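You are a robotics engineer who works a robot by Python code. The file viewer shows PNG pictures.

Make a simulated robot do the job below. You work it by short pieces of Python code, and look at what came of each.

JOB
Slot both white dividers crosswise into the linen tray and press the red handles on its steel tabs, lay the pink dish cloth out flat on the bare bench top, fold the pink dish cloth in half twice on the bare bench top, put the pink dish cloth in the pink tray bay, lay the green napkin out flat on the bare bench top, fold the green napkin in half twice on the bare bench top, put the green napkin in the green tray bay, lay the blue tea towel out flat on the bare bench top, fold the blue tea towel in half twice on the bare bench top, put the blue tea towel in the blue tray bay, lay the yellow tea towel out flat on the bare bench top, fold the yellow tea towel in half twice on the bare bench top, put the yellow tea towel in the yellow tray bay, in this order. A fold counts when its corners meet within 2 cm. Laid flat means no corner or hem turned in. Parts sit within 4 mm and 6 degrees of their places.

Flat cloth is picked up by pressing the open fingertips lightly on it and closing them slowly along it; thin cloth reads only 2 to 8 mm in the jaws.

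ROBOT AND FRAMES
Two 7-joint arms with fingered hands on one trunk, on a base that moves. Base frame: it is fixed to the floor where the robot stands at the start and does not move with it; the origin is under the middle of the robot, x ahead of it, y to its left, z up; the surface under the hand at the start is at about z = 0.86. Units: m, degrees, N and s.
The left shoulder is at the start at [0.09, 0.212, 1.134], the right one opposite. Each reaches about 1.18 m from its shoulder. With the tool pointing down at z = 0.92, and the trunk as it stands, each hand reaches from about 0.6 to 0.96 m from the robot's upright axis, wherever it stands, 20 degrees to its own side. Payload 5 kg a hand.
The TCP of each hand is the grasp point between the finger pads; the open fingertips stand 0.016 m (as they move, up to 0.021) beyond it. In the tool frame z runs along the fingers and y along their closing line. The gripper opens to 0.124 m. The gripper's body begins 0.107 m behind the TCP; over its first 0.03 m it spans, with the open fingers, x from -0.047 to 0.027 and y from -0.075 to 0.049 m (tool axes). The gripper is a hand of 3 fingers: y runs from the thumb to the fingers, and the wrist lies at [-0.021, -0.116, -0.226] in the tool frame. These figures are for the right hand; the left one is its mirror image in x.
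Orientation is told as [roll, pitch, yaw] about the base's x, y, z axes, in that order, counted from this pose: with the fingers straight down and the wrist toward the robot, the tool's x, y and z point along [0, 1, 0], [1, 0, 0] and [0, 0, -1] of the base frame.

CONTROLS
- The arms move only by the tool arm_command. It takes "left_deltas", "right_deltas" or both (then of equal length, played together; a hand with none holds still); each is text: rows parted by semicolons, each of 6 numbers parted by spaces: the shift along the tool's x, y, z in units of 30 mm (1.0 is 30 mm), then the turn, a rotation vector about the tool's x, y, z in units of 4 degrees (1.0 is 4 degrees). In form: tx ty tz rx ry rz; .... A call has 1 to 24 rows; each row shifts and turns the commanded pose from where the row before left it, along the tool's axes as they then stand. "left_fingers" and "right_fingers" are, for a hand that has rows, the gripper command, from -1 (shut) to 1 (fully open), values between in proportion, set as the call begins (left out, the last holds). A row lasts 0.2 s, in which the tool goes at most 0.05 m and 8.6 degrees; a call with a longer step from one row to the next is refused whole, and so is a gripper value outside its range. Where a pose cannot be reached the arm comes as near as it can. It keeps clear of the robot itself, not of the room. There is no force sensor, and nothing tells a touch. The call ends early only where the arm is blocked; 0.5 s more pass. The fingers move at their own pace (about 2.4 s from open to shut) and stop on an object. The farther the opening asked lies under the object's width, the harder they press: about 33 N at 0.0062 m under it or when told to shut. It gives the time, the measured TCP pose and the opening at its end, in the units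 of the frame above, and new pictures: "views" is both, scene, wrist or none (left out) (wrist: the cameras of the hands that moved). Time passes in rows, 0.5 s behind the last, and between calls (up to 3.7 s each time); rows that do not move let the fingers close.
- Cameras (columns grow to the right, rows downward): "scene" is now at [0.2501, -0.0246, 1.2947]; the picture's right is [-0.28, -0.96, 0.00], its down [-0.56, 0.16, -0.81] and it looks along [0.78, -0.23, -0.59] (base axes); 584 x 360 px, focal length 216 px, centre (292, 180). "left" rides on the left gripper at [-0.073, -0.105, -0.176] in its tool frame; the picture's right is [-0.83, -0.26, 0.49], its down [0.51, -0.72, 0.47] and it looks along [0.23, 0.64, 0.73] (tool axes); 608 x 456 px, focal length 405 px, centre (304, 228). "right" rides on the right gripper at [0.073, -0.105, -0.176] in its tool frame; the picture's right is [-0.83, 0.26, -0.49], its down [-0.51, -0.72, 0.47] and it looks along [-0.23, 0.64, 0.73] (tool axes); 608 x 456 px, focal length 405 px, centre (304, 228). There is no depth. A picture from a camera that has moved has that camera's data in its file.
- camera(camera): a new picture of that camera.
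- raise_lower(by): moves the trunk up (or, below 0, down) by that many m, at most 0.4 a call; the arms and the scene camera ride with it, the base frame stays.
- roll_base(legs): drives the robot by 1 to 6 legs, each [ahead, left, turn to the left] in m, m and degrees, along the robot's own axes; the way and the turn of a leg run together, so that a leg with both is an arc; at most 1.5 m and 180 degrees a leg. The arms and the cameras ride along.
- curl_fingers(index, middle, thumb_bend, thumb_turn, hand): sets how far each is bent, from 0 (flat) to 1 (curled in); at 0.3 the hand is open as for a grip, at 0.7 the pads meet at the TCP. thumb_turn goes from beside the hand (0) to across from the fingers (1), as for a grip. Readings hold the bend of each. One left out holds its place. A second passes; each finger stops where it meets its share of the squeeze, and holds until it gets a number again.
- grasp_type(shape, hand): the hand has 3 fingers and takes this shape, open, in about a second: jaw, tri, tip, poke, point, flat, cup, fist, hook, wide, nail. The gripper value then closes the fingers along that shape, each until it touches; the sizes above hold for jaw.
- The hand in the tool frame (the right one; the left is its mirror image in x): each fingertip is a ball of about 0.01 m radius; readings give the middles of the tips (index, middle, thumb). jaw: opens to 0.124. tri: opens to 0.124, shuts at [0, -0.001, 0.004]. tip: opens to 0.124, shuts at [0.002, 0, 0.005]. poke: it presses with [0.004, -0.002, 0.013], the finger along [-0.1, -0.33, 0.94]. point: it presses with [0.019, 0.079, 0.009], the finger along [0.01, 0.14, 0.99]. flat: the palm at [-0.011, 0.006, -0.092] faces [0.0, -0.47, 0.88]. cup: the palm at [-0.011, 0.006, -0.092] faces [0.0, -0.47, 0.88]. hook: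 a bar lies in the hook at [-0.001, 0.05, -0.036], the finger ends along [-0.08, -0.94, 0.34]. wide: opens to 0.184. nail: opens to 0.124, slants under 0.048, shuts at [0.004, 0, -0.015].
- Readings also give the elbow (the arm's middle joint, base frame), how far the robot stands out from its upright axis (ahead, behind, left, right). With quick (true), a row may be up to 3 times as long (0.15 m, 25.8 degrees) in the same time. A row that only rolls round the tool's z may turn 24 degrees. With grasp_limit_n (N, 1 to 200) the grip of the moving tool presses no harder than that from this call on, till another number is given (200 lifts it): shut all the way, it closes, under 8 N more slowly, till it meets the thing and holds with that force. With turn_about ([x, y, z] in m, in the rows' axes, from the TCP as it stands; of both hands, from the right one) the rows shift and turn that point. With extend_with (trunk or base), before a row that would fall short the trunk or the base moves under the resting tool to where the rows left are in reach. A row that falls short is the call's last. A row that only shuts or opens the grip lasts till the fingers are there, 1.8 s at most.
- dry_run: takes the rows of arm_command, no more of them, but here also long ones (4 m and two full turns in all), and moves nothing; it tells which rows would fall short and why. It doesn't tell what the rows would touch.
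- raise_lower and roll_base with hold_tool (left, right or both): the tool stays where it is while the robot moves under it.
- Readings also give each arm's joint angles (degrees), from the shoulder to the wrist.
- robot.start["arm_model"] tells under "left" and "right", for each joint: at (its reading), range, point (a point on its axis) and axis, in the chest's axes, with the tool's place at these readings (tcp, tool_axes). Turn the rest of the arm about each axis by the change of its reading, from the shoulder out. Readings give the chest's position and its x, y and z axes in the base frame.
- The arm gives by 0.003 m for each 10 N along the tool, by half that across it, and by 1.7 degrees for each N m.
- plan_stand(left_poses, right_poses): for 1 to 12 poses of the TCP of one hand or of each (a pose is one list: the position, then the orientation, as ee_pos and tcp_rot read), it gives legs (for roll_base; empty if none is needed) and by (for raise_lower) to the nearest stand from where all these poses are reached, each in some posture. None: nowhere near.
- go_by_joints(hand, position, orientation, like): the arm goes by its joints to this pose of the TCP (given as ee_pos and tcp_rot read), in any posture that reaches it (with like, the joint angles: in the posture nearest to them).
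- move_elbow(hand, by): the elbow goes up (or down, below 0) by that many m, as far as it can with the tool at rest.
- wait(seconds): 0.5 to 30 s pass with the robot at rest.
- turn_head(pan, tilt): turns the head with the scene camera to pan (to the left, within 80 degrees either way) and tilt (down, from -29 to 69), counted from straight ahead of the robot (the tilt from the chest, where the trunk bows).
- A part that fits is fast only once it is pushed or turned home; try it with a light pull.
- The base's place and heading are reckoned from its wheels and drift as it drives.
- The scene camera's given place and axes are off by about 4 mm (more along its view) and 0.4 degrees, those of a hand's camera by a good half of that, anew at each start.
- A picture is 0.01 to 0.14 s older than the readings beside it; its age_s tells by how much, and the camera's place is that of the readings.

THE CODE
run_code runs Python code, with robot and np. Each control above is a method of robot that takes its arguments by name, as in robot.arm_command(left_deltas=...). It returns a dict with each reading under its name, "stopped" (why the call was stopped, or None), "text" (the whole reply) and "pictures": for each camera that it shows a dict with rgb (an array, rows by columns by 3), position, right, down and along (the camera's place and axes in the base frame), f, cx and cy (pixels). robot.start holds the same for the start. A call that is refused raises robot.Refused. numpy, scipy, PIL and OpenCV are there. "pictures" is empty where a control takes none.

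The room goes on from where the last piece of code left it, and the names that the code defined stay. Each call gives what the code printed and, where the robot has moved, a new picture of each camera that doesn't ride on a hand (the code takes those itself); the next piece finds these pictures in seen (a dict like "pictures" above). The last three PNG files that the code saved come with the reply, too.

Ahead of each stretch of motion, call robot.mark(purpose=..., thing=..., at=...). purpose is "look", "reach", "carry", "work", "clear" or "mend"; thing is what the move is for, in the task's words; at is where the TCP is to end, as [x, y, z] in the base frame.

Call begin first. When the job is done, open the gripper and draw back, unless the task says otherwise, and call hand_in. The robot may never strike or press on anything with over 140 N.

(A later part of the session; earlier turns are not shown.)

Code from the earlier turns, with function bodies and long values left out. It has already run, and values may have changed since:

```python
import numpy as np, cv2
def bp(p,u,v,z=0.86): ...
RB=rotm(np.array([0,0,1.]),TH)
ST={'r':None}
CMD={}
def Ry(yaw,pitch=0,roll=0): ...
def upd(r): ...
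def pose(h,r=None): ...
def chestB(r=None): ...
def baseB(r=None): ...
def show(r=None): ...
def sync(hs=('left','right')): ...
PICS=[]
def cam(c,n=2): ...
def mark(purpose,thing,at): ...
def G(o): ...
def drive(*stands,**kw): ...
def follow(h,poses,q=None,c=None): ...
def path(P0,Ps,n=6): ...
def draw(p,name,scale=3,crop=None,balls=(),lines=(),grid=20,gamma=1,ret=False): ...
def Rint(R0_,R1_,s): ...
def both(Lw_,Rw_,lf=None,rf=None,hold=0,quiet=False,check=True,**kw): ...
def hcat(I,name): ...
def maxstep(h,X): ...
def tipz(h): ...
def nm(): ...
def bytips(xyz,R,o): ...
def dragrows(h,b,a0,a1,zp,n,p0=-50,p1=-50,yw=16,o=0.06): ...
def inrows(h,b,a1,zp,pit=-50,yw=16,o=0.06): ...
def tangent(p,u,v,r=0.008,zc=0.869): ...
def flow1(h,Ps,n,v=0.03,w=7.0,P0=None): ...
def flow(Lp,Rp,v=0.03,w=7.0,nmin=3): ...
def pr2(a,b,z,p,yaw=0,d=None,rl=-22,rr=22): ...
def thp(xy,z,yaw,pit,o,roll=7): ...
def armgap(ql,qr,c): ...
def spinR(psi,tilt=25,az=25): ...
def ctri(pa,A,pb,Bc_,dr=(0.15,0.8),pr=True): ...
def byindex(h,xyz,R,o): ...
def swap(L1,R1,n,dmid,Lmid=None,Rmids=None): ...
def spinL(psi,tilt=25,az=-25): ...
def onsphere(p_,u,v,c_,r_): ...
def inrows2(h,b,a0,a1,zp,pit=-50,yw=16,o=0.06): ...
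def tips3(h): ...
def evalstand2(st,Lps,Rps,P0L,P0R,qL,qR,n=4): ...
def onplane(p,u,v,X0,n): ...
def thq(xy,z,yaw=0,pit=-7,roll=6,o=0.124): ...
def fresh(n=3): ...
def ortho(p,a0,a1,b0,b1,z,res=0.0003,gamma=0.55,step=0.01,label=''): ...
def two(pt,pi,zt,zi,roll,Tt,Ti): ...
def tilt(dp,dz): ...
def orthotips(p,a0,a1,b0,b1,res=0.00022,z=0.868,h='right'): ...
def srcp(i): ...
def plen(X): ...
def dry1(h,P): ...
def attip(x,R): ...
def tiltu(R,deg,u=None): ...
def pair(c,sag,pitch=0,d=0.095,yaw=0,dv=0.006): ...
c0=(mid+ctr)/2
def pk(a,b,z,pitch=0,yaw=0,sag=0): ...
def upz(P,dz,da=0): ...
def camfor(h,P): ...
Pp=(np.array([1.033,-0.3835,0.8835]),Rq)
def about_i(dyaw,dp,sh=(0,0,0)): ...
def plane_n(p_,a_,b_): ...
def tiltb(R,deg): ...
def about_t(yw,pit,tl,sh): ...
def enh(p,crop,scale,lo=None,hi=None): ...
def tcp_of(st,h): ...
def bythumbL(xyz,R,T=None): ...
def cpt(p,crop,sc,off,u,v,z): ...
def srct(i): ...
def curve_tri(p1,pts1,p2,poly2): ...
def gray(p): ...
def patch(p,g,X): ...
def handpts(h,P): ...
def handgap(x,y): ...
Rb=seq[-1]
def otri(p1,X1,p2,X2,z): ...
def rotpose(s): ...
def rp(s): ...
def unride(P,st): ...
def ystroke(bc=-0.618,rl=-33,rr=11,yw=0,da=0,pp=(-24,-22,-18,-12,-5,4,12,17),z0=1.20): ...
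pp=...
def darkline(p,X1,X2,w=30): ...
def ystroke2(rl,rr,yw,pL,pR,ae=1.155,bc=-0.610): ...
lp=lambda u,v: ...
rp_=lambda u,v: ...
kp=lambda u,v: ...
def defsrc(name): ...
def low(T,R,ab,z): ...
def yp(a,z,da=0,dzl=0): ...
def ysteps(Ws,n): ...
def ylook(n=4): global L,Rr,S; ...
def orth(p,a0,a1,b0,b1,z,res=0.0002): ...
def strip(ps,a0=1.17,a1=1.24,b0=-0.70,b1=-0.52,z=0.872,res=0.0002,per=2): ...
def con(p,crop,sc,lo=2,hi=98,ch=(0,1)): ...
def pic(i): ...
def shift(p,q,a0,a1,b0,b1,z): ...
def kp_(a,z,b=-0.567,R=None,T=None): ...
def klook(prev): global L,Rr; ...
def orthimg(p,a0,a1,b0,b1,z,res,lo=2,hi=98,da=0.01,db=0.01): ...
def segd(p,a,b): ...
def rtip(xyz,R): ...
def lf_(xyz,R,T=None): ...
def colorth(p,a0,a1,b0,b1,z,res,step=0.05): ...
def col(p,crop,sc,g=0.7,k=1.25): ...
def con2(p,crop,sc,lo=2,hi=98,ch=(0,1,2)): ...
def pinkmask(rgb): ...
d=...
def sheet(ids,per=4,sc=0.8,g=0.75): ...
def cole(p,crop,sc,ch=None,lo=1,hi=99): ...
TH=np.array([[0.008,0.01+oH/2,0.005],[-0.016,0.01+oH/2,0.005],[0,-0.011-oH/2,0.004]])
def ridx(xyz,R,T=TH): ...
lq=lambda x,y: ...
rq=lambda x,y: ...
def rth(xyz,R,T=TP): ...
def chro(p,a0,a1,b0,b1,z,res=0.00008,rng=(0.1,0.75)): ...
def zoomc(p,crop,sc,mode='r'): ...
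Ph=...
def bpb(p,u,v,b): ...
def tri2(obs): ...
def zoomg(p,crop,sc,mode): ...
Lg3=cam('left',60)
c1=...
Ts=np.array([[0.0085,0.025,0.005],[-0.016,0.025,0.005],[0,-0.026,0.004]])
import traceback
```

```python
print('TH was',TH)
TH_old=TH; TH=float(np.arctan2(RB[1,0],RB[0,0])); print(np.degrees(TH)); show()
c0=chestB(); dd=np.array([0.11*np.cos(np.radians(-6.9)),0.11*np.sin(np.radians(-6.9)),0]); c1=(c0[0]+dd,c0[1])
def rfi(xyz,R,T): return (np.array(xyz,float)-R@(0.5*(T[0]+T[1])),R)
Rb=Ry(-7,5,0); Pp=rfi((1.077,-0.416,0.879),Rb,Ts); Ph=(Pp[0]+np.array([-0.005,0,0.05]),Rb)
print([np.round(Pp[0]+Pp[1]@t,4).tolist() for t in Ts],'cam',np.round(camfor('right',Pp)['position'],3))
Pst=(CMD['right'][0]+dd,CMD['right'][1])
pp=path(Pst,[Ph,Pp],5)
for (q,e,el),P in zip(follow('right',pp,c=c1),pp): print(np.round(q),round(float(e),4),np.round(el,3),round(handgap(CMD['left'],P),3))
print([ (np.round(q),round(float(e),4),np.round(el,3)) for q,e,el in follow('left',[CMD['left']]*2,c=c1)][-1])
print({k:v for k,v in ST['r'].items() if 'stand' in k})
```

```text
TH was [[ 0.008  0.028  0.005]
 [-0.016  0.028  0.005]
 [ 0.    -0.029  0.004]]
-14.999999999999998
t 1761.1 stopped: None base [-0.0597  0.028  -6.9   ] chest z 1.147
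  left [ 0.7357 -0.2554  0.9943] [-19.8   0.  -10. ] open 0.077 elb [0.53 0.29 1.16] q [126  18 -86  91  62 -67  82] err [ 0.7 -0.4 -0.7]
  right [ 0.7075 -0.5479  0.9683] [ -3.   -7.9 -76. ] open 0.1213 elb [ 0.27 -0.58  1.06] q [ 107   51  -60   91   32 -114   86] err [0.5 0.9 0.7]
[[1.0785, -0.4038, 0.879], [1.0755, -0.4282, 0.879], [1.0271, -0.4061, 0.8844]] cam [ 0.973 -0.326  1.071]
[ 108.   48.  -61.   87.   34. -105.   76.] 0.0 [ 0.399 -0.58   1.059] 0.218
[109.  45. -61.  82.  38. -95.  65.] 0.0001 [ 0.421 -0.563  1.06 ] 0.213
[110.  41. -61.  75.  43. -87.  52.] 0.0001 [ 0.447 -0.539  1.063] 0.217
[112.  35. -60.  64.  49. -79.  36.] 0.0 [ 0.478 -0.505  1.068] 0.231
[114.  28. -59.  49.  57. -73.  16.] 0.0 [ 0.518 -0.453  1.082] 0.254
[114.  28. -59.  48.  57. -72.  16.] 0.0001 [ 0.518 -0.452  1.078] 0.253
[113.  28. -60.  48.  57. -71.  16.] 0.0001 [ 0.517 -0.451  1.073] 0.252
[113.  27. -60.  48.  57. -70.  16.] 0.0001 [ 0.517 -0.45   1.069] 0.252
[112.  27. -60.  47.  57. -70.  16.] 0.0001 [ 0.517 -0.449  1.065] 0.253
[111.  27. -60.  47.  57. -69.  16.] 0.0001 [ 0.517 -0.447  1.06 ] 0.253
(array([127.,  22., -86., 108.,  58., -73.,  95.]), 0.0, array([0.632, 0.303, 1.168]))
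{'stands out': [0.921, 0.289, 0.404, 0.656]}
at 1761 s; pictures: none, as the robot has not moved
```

```python
mark('reach','blue tea towel',Ph[0])
b0=baseB()
r=drive((b0[0]+dd[0],b0[1]+dd[1],b0[2]),hold_tool='left')
p0,R0=CMD['right']
n=11; rows=[]
for i in range(1,n+1):
    s=i/n; e=0.45*s+0.55*(3*s*s-2*s**3); ez=max(0,(s-0.45)/0.55); ez=3*ez*ez-2*ez**3
    p=p0*(1-e)+Ph[0]*e; p[2]=p0[2]*(1-ez)+Ph[0][2]*ez
    rows.append((p,Rint(R0,Rb,e)))
print(maxstep('right',rows),[np.round(p,3).tolist() for p,R in rows[1::2]])
both(None,rows,rf=G(0.03),quiet=True)
print(tipz('right'),ST['r']['right_bend'])
Rb1=cam('right',15); Lb1=cam('left',15); Sb1=cam('scene',5)
T_=[np.r_[x[:2],0.882] for x in tipz('right')]
hcat([draw(Lb1,None,scale=1.6,gamma=0.7,grid=40,ret=True),draw(Rb1,None,scale=1.6,gamma=0.7,grid=40,ret=True,balls=T_)],nm())
```

```text
t 1764.2 stopped: None base [ 0.0456  0.0175 -6.8   ] chest z 1.1488
  left [ 0.7327 -0.2529  0.9938] [-19.8   0.   -9.8] open 0.077 elb [0.63 0.3  1.17] q [127  22 -86 108  58 -73  95] err [0. 0. 0.]
  right [ 0.815  -0.5592  0.9676] [ -3.   -7.8 -75.9] open 0.1213 elb [ 0.38 -0.59  1.06] q [ 107   51  -60   90   32 -114   86] err [0. 0. 0.]
(np.float64(0.032), np.float64(8.1)) [[0.845, -0.54, 0.968], [0.892, -0.51, 0.968], [0.945, -0.476, 0.965], [0.996, -0.443, 0.952], [1.036, -0.417, 0.938]]
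[array([ 1.0746, -0.4014,  0.9291]), array([ 1.073 , -0.4254,  0.9295]), array([ 1.0242, -0.4035,  0.9352])] [0.61, 0.61, 0.61, 1.0]
at 1767 s; pictures: scene, p27.png
```

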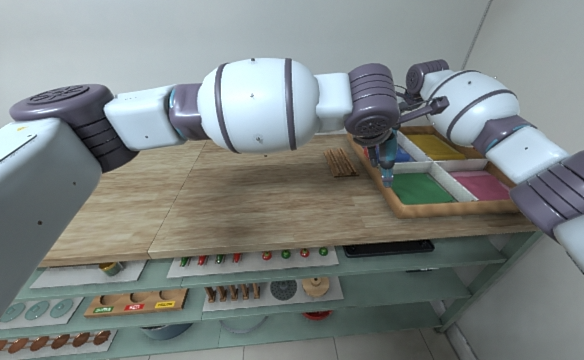

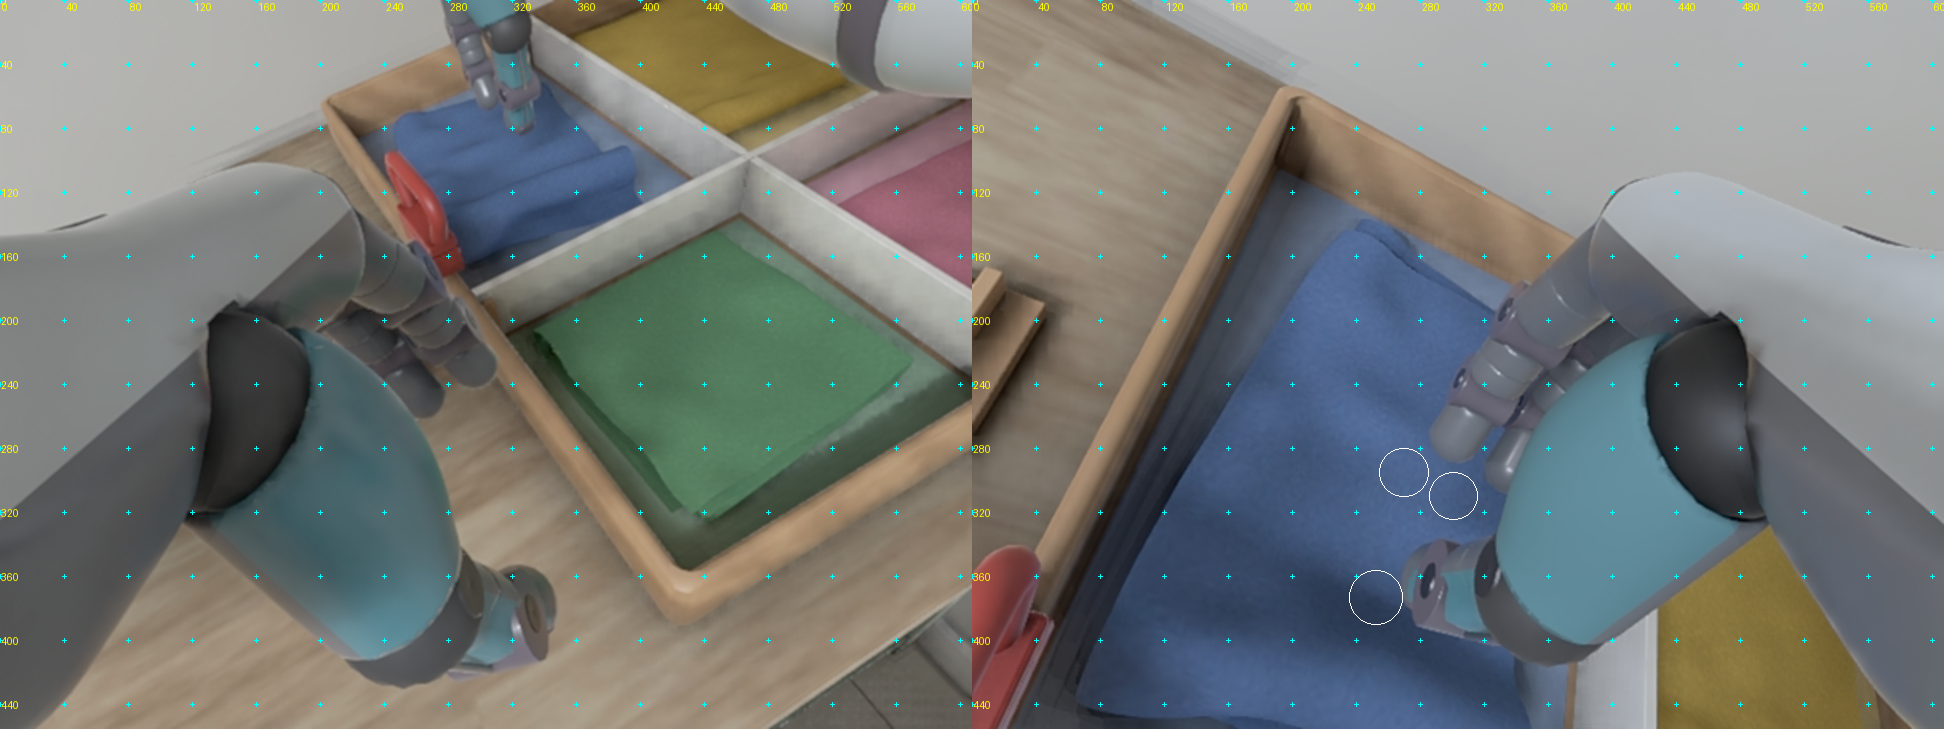

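```python
Ts=np.array(ST['r']['right_fingertips'])
Pp=rfi((1.079,-0.414,0.879),Rb,Ts); print([np.round(Pp[0]+Pp[1]@t,4).tolist() for t in Ts])
p0,R0=CMD['right']
mark('work','blue tea towel',Pp[0])
rows=[(Pp[0]+np.array([0,0,dz]),Rb) for dz in (0.038,0.022,0.010,0.003,0.0)]
both(None,rows,quiet=True)
print(tipz('right'))
Rb2=cam('right',8); Lb2=cam('left',8)
upd(robot.curl_fingers(hand='right',thumb_bend=0.40))
print(tipz('right'),ST['r']['right_bend'],ST['r']['right_fingertips'])
Rb3=cam('right',8); Lb3=cam('left',8)
hcat([draw(p,None,scale=5,crop=(230,30,425,190),gamma=0.65,grid=20,ret=True) for p in (Lb2,Lb3)],nm())
hcat([draw(p,None,scale=1.6,gamma=0.65,grid=40,ret=True) for p in (Rb2,Rb3)],nm())
```

```text
[[1.0798, -0.402, 0.8788], [1.0782, -0.426, 0.8792], [1.0294, -0.4042, 0.8848]]
[array([ 1.0787, -0.4022,  0.8796]), array([ 1.077 , -0.4262,  0.8801]), array([ 1.0282, -0.4042,  0.8856])]
[array([ 1.0788, -0.4022,  0.8796]), array([ 1.0771, -0.4262,  0.88  ]), array([ 1.0049, -0.4054,  0.888 ])] [0.61, 0.61, 0.5, 1.0] [[0.0079, 0.0238, 0.0053], [-0.0161, 0.0251, 0.0048], [-0.0045, -0.0495, 0.0032]]
at 1770 s; pictures: scene, p28.png, p29.png
```

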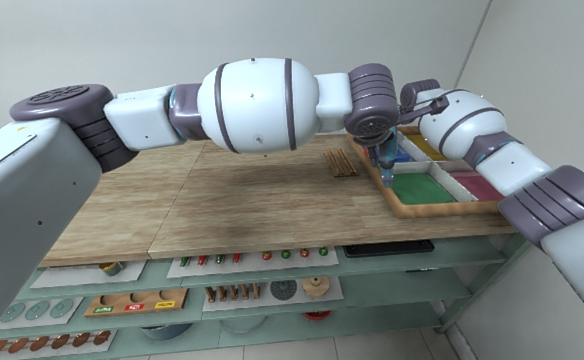

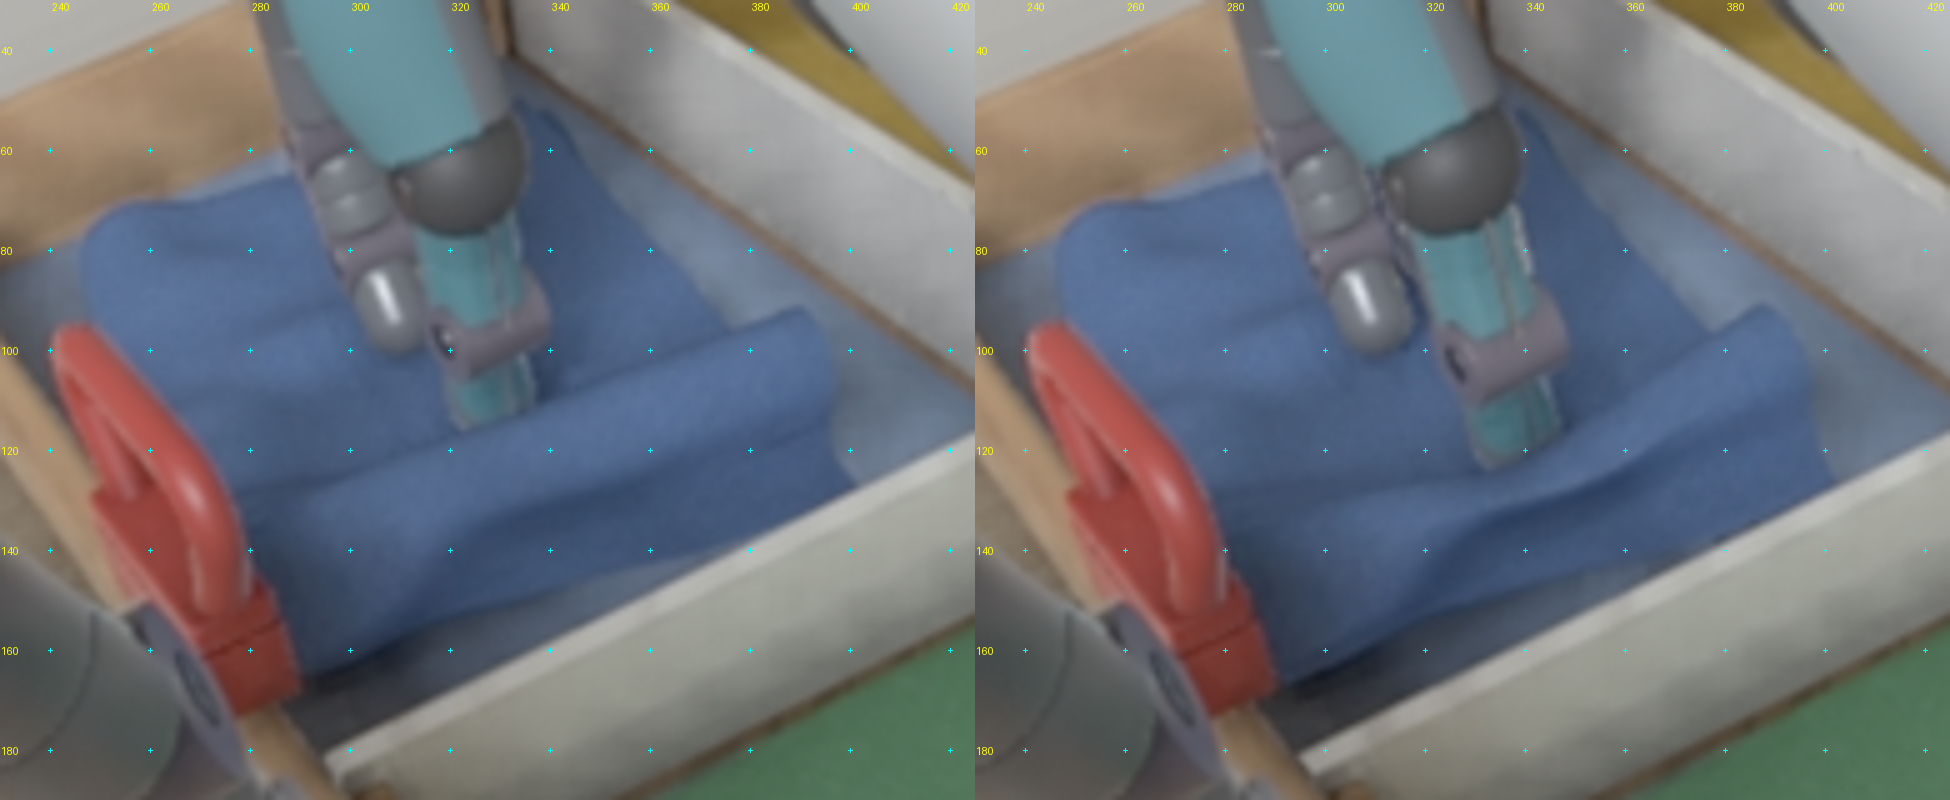

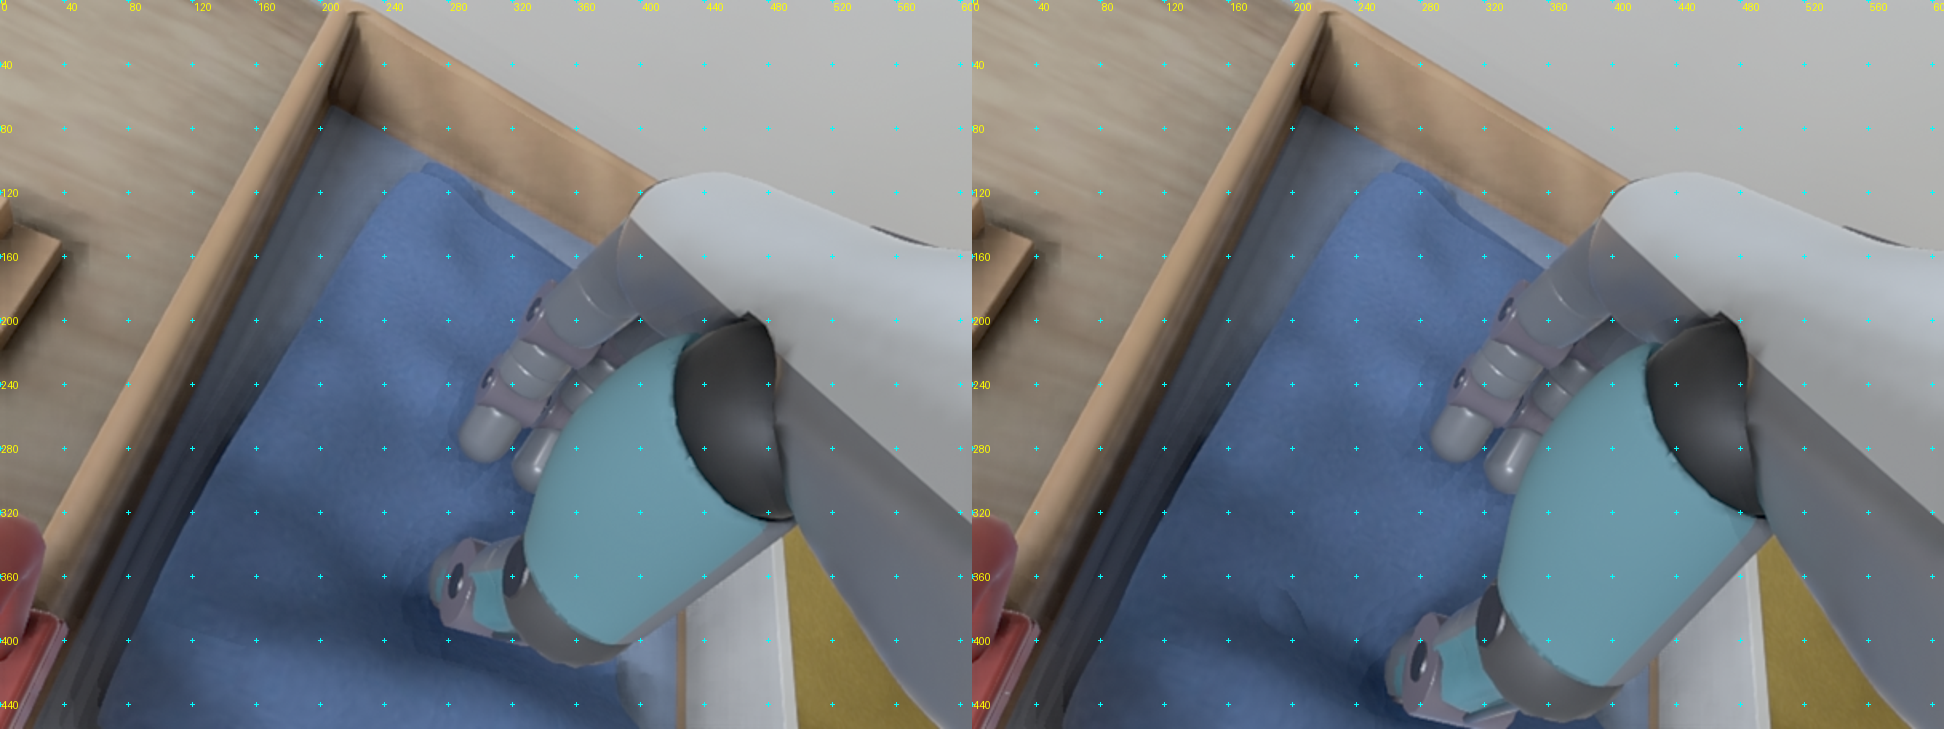

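```python
upd(robot.curl_fingers(hand='right',thumb_bend=0.22))
print(tipz('right'),ST['r']['right_bend'],ST['r']['right_fingertips'],ST['r']['clock'])
r_=robot.camera(camera='left'); print({k:v for k,v in r_.items() if k in('right_bend','right_fingertips','clock')})
Rb4=cam('right',8); Lb4=cam('left',12); Sb4=cam('scene',5)
draw(Lb4,nm(),scale=9,crop=(230,30,425,190),gamma=0.65,grid=20)
draw(Rb4,nm(),scale=2,gamma=0.65,grid=40)
```

```text
[array([ 1.0786, -0.4009,  0.8807]), array([ 1.0769, -0.4257,  0.8795]), array([ 0.9904, -0.4059,  0.8892])] [0.62, 0.61, 0.35, 1.0] [[0.0087, 0.0235, 0.0038], [-0.0161, 0.0251, 0.0048], [-0.0073, -0.0638, 0.0029]] 1771.0
{}
at 1772 s; pictures: scene, p30.png, p31.png
```

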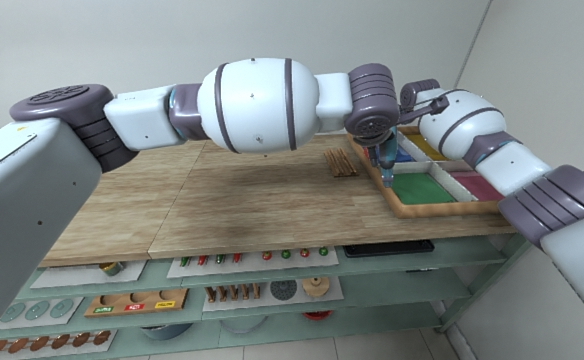

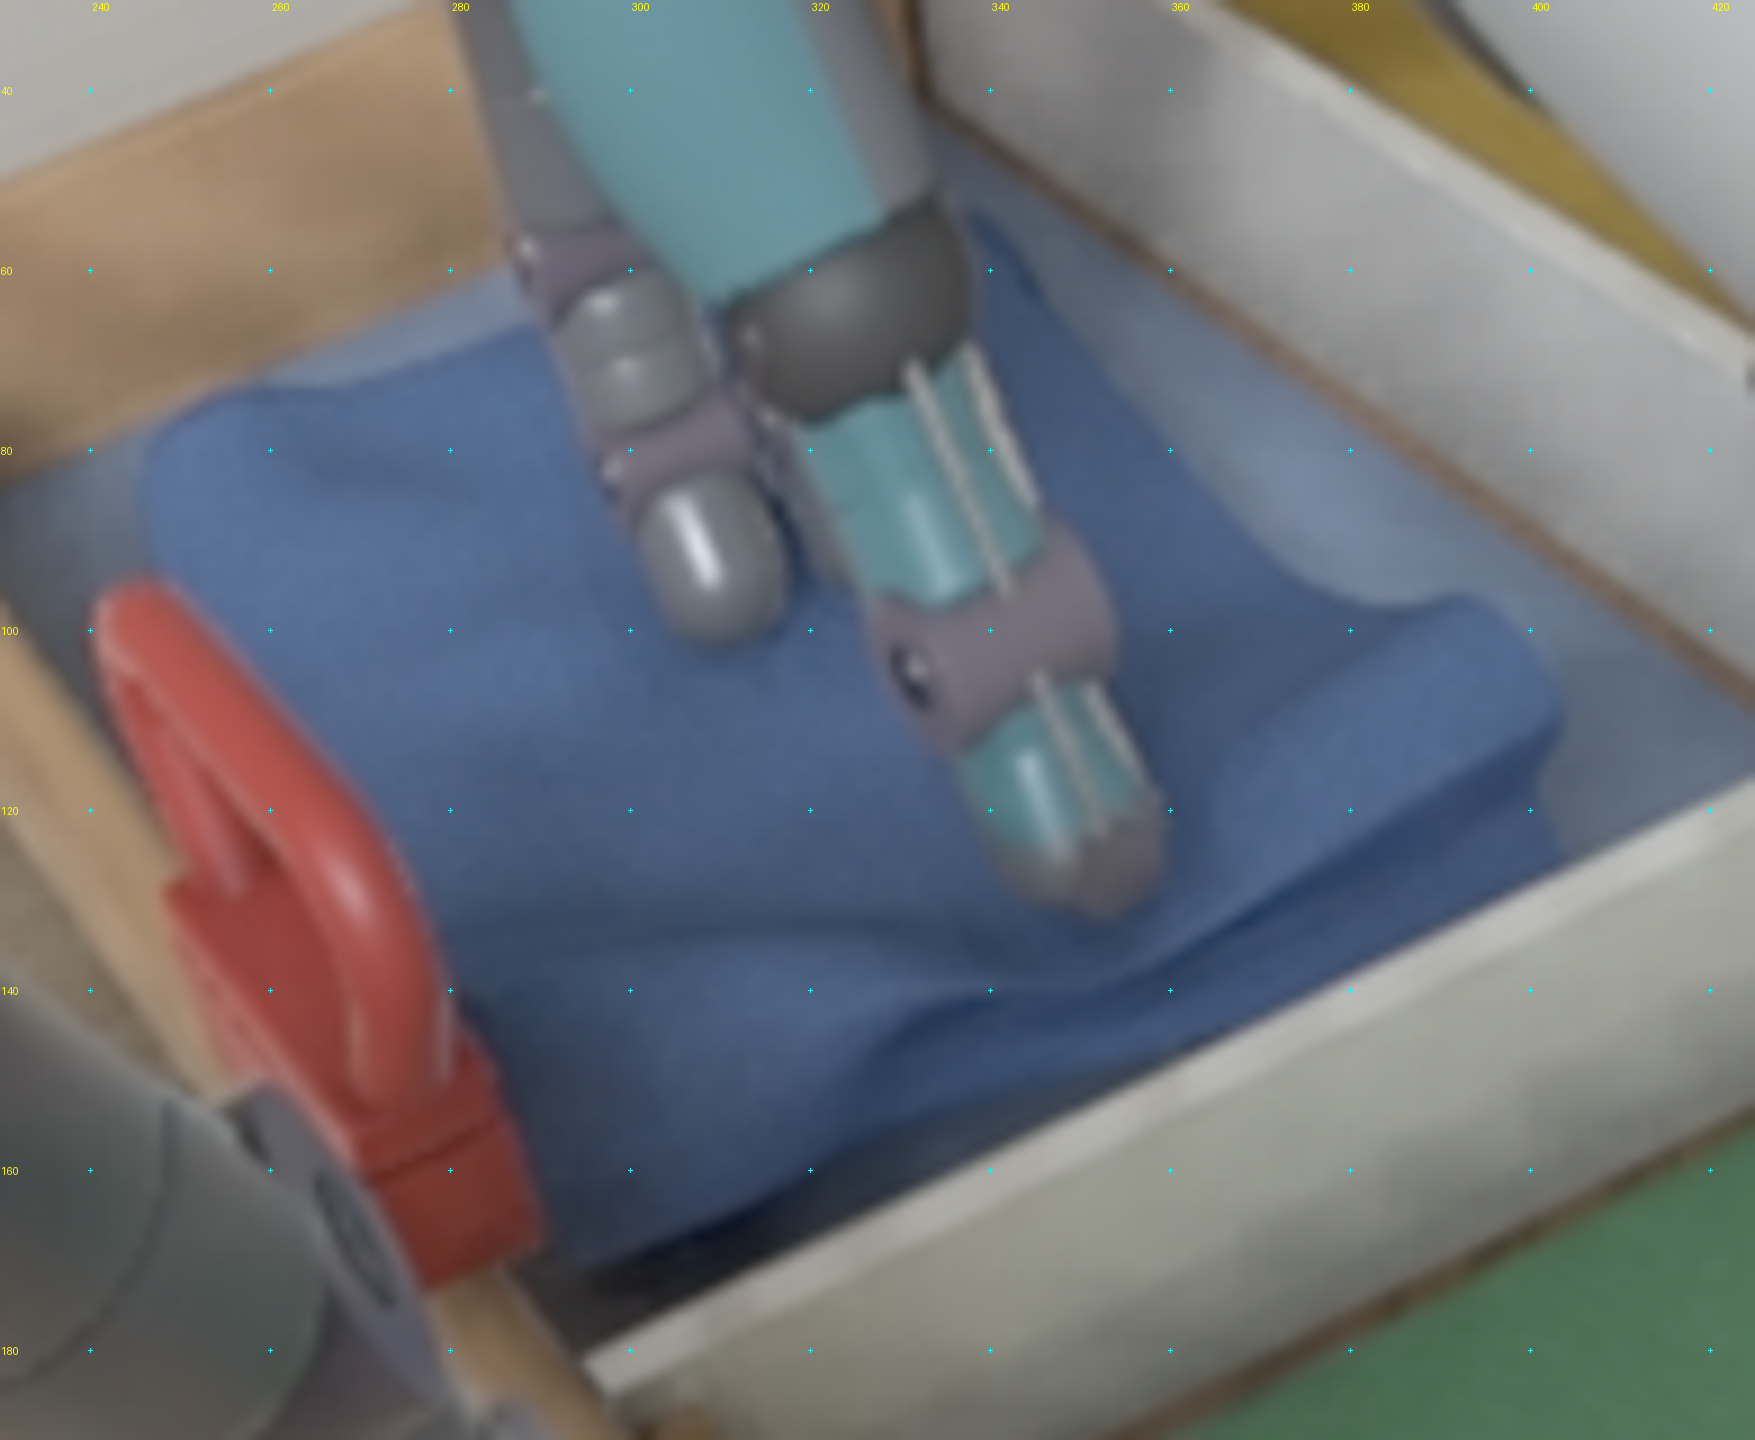

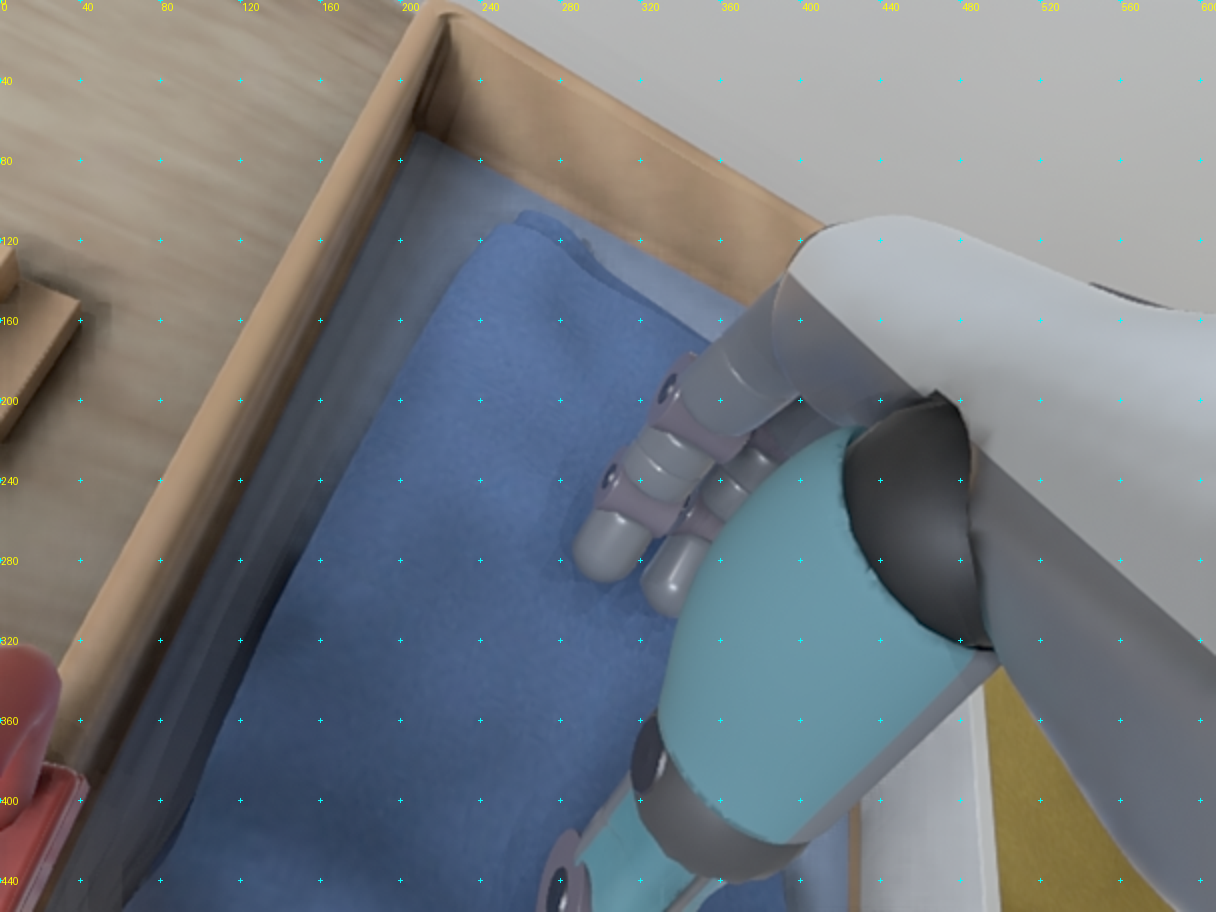

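```python
upd(robot.curl_fingers(hand='right',thumb_bend=0.06))
print(tipz('right'),ST['r']['right_bend'],ST['r']['right_fingertips'])
Tf=np.array(ST['r']['right_fingertips'])
rows=[rfi((1.079,-0.414,0.879),Ry(-7+y_,p_,0),Ts) for y_,p_ in ((0.5,4),(1.5,2),(2.5,0),(3,-2))]
both(None,rows,quiet=True)
print(tipz('right'),ST['r']['right_bend'],ST['r']['right_fingertips'])
Rb5=cam('right',8); Lb5=cam('left',12)
draw(Lb5,nm(),scale=9,crop=(230,30,425,190),gamma=0.65,grid=20)
draw(Rb5,nm(),scale=2,gamma=0.65,grid=40)
```

```text
[array([ 1.0769, -0.4014,  0.8792]), array([ 1.0769, -0.4257,  0.8795]), array([ 0.9647, -0.4061,  0.9011])] [0.62, 0.61, 0.0, 1.0] [[0.008, 0.0221, 0.0054], [-0.0161, 0.0251, 0.0048], [-0.0107, -0.0901, -0.0068]]
[array([ 1.0783, -0.4018,  0.8792]), array([ 1.0778, -0.4254,  0.879 ]), array([ 0.9635, -0.4125,  0.8861])] [0.61, 0.61, 0.05, 1.0] [[0.0081, 0.0233, 0.0052], [-0.0155, 0.0246, 0.0055], [-0.011, -0.09, -0.0058]]
at 1774 s; pictures: scene, p32.png, p33.png
```

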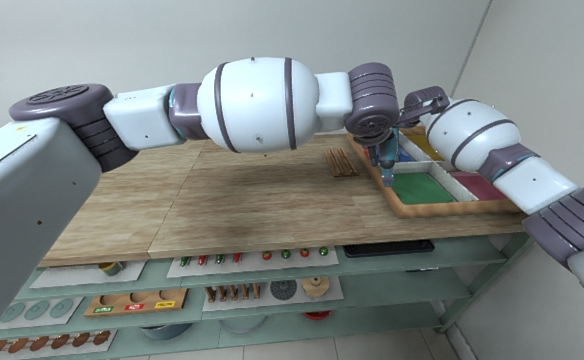

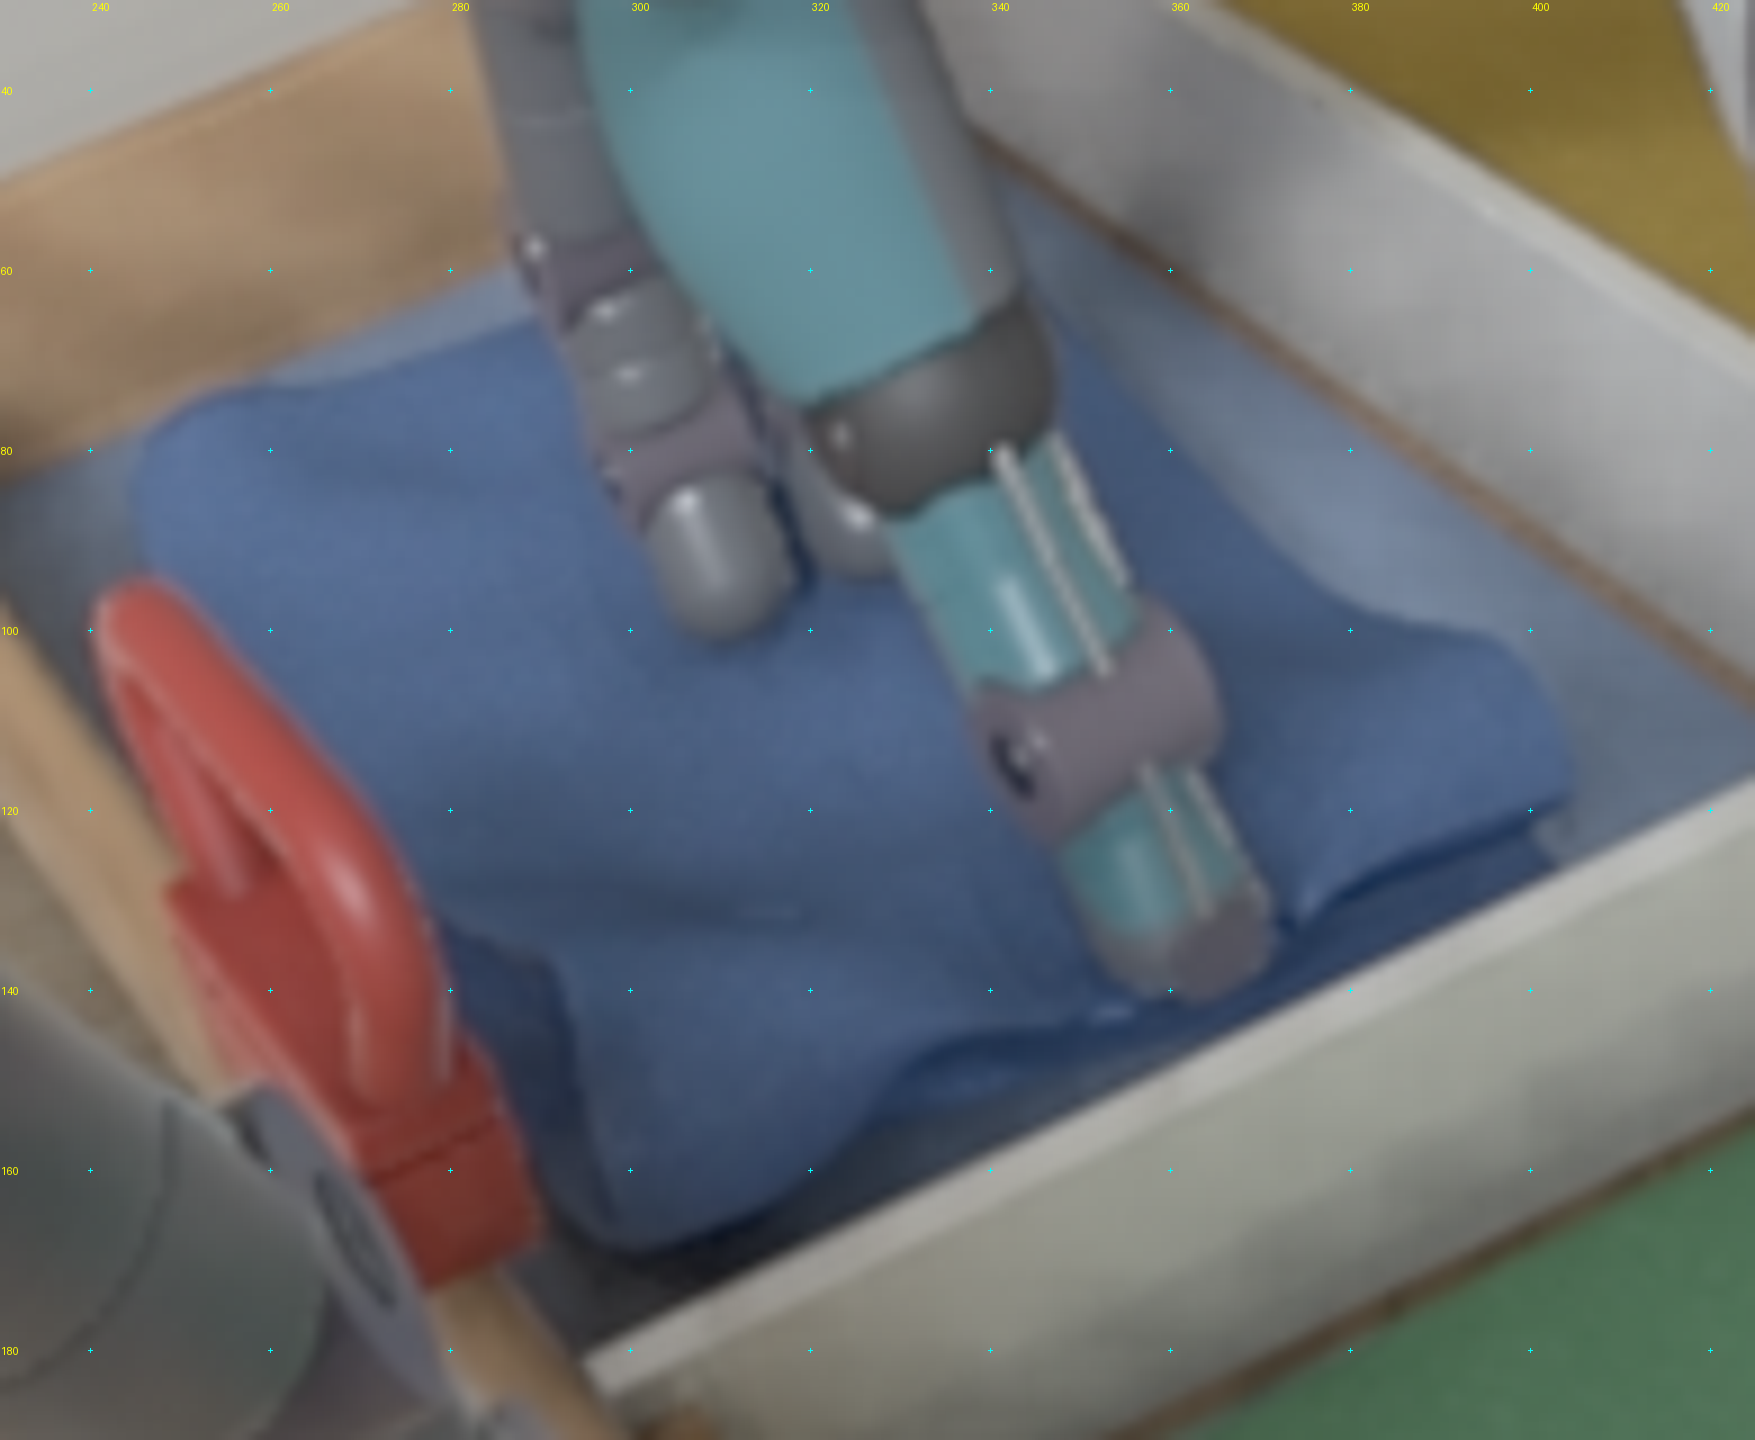

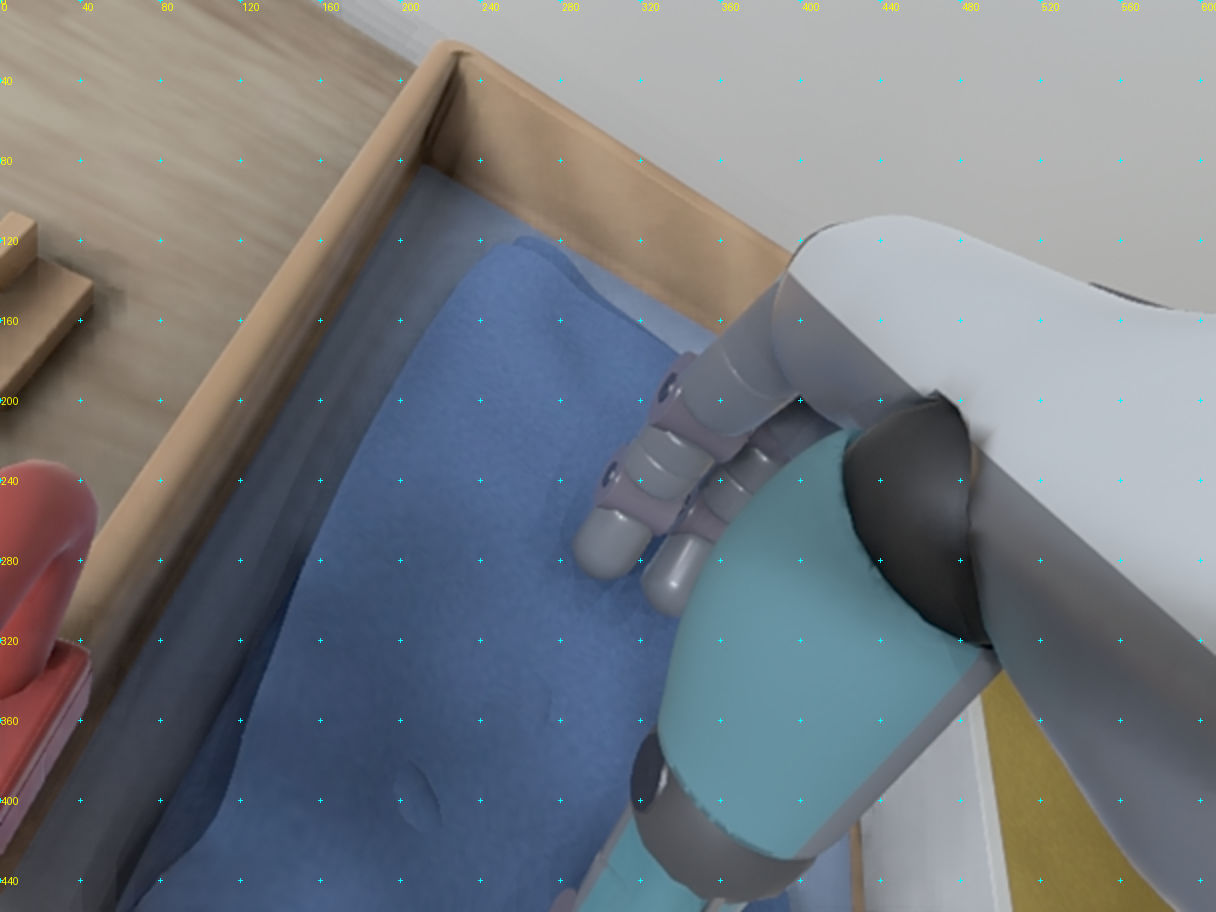

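```python
p0,R0=CMD['right']
Pl=(p0+np.array([0,0,0.04]),R0)
mark('clear','blue tea towel',[0.93,-0.55,0.965])
both(None,[(p0+np.array([0,0,dz]),R0) for dz in (0.004,0.013,0.027,0.04)],quiet=True)
Lb6=cam('left',12)
Pw=(np.array([0.985,-0.56,0.975]),Ry(-4,-2,4))
rows=[]
for i in range(1,8):
    s=i/7; e=3*s*s-2*s**3; ez=1-(1-min(1,s*1.6))**2
    p=Pl[0]*(1-e)+Pw[0]*e; p[2]=Pl[0][2]*(1-ez)+Pw[0][2]*ez
    rows.append((p,Rint(R0,Pw[1],e)))
print(maxstep('right',rows),[np.round(x[2],3) for x in follow('right',rows)][-1])
both(None,rows,rf=1,quiet=True)
Rb7=cam('right',25); Lb7=cam('left',25)
hcat([draw(p,None,scale=5,crop=(230,30,425,190),gamma=0.65,grid=20,ret=True) for p in (Lb6,Lb7)],nm())
draw(Rb7,nm(),scale=4,crop=(0,60,400,456),gamma=0.65,grid=20)
```

```text
(np.float64(0.036), np.float64(0.9)) [ 0.435 -0.547  1.072]
at 1777 s; pictures: scene, p34.png, p35.png
```

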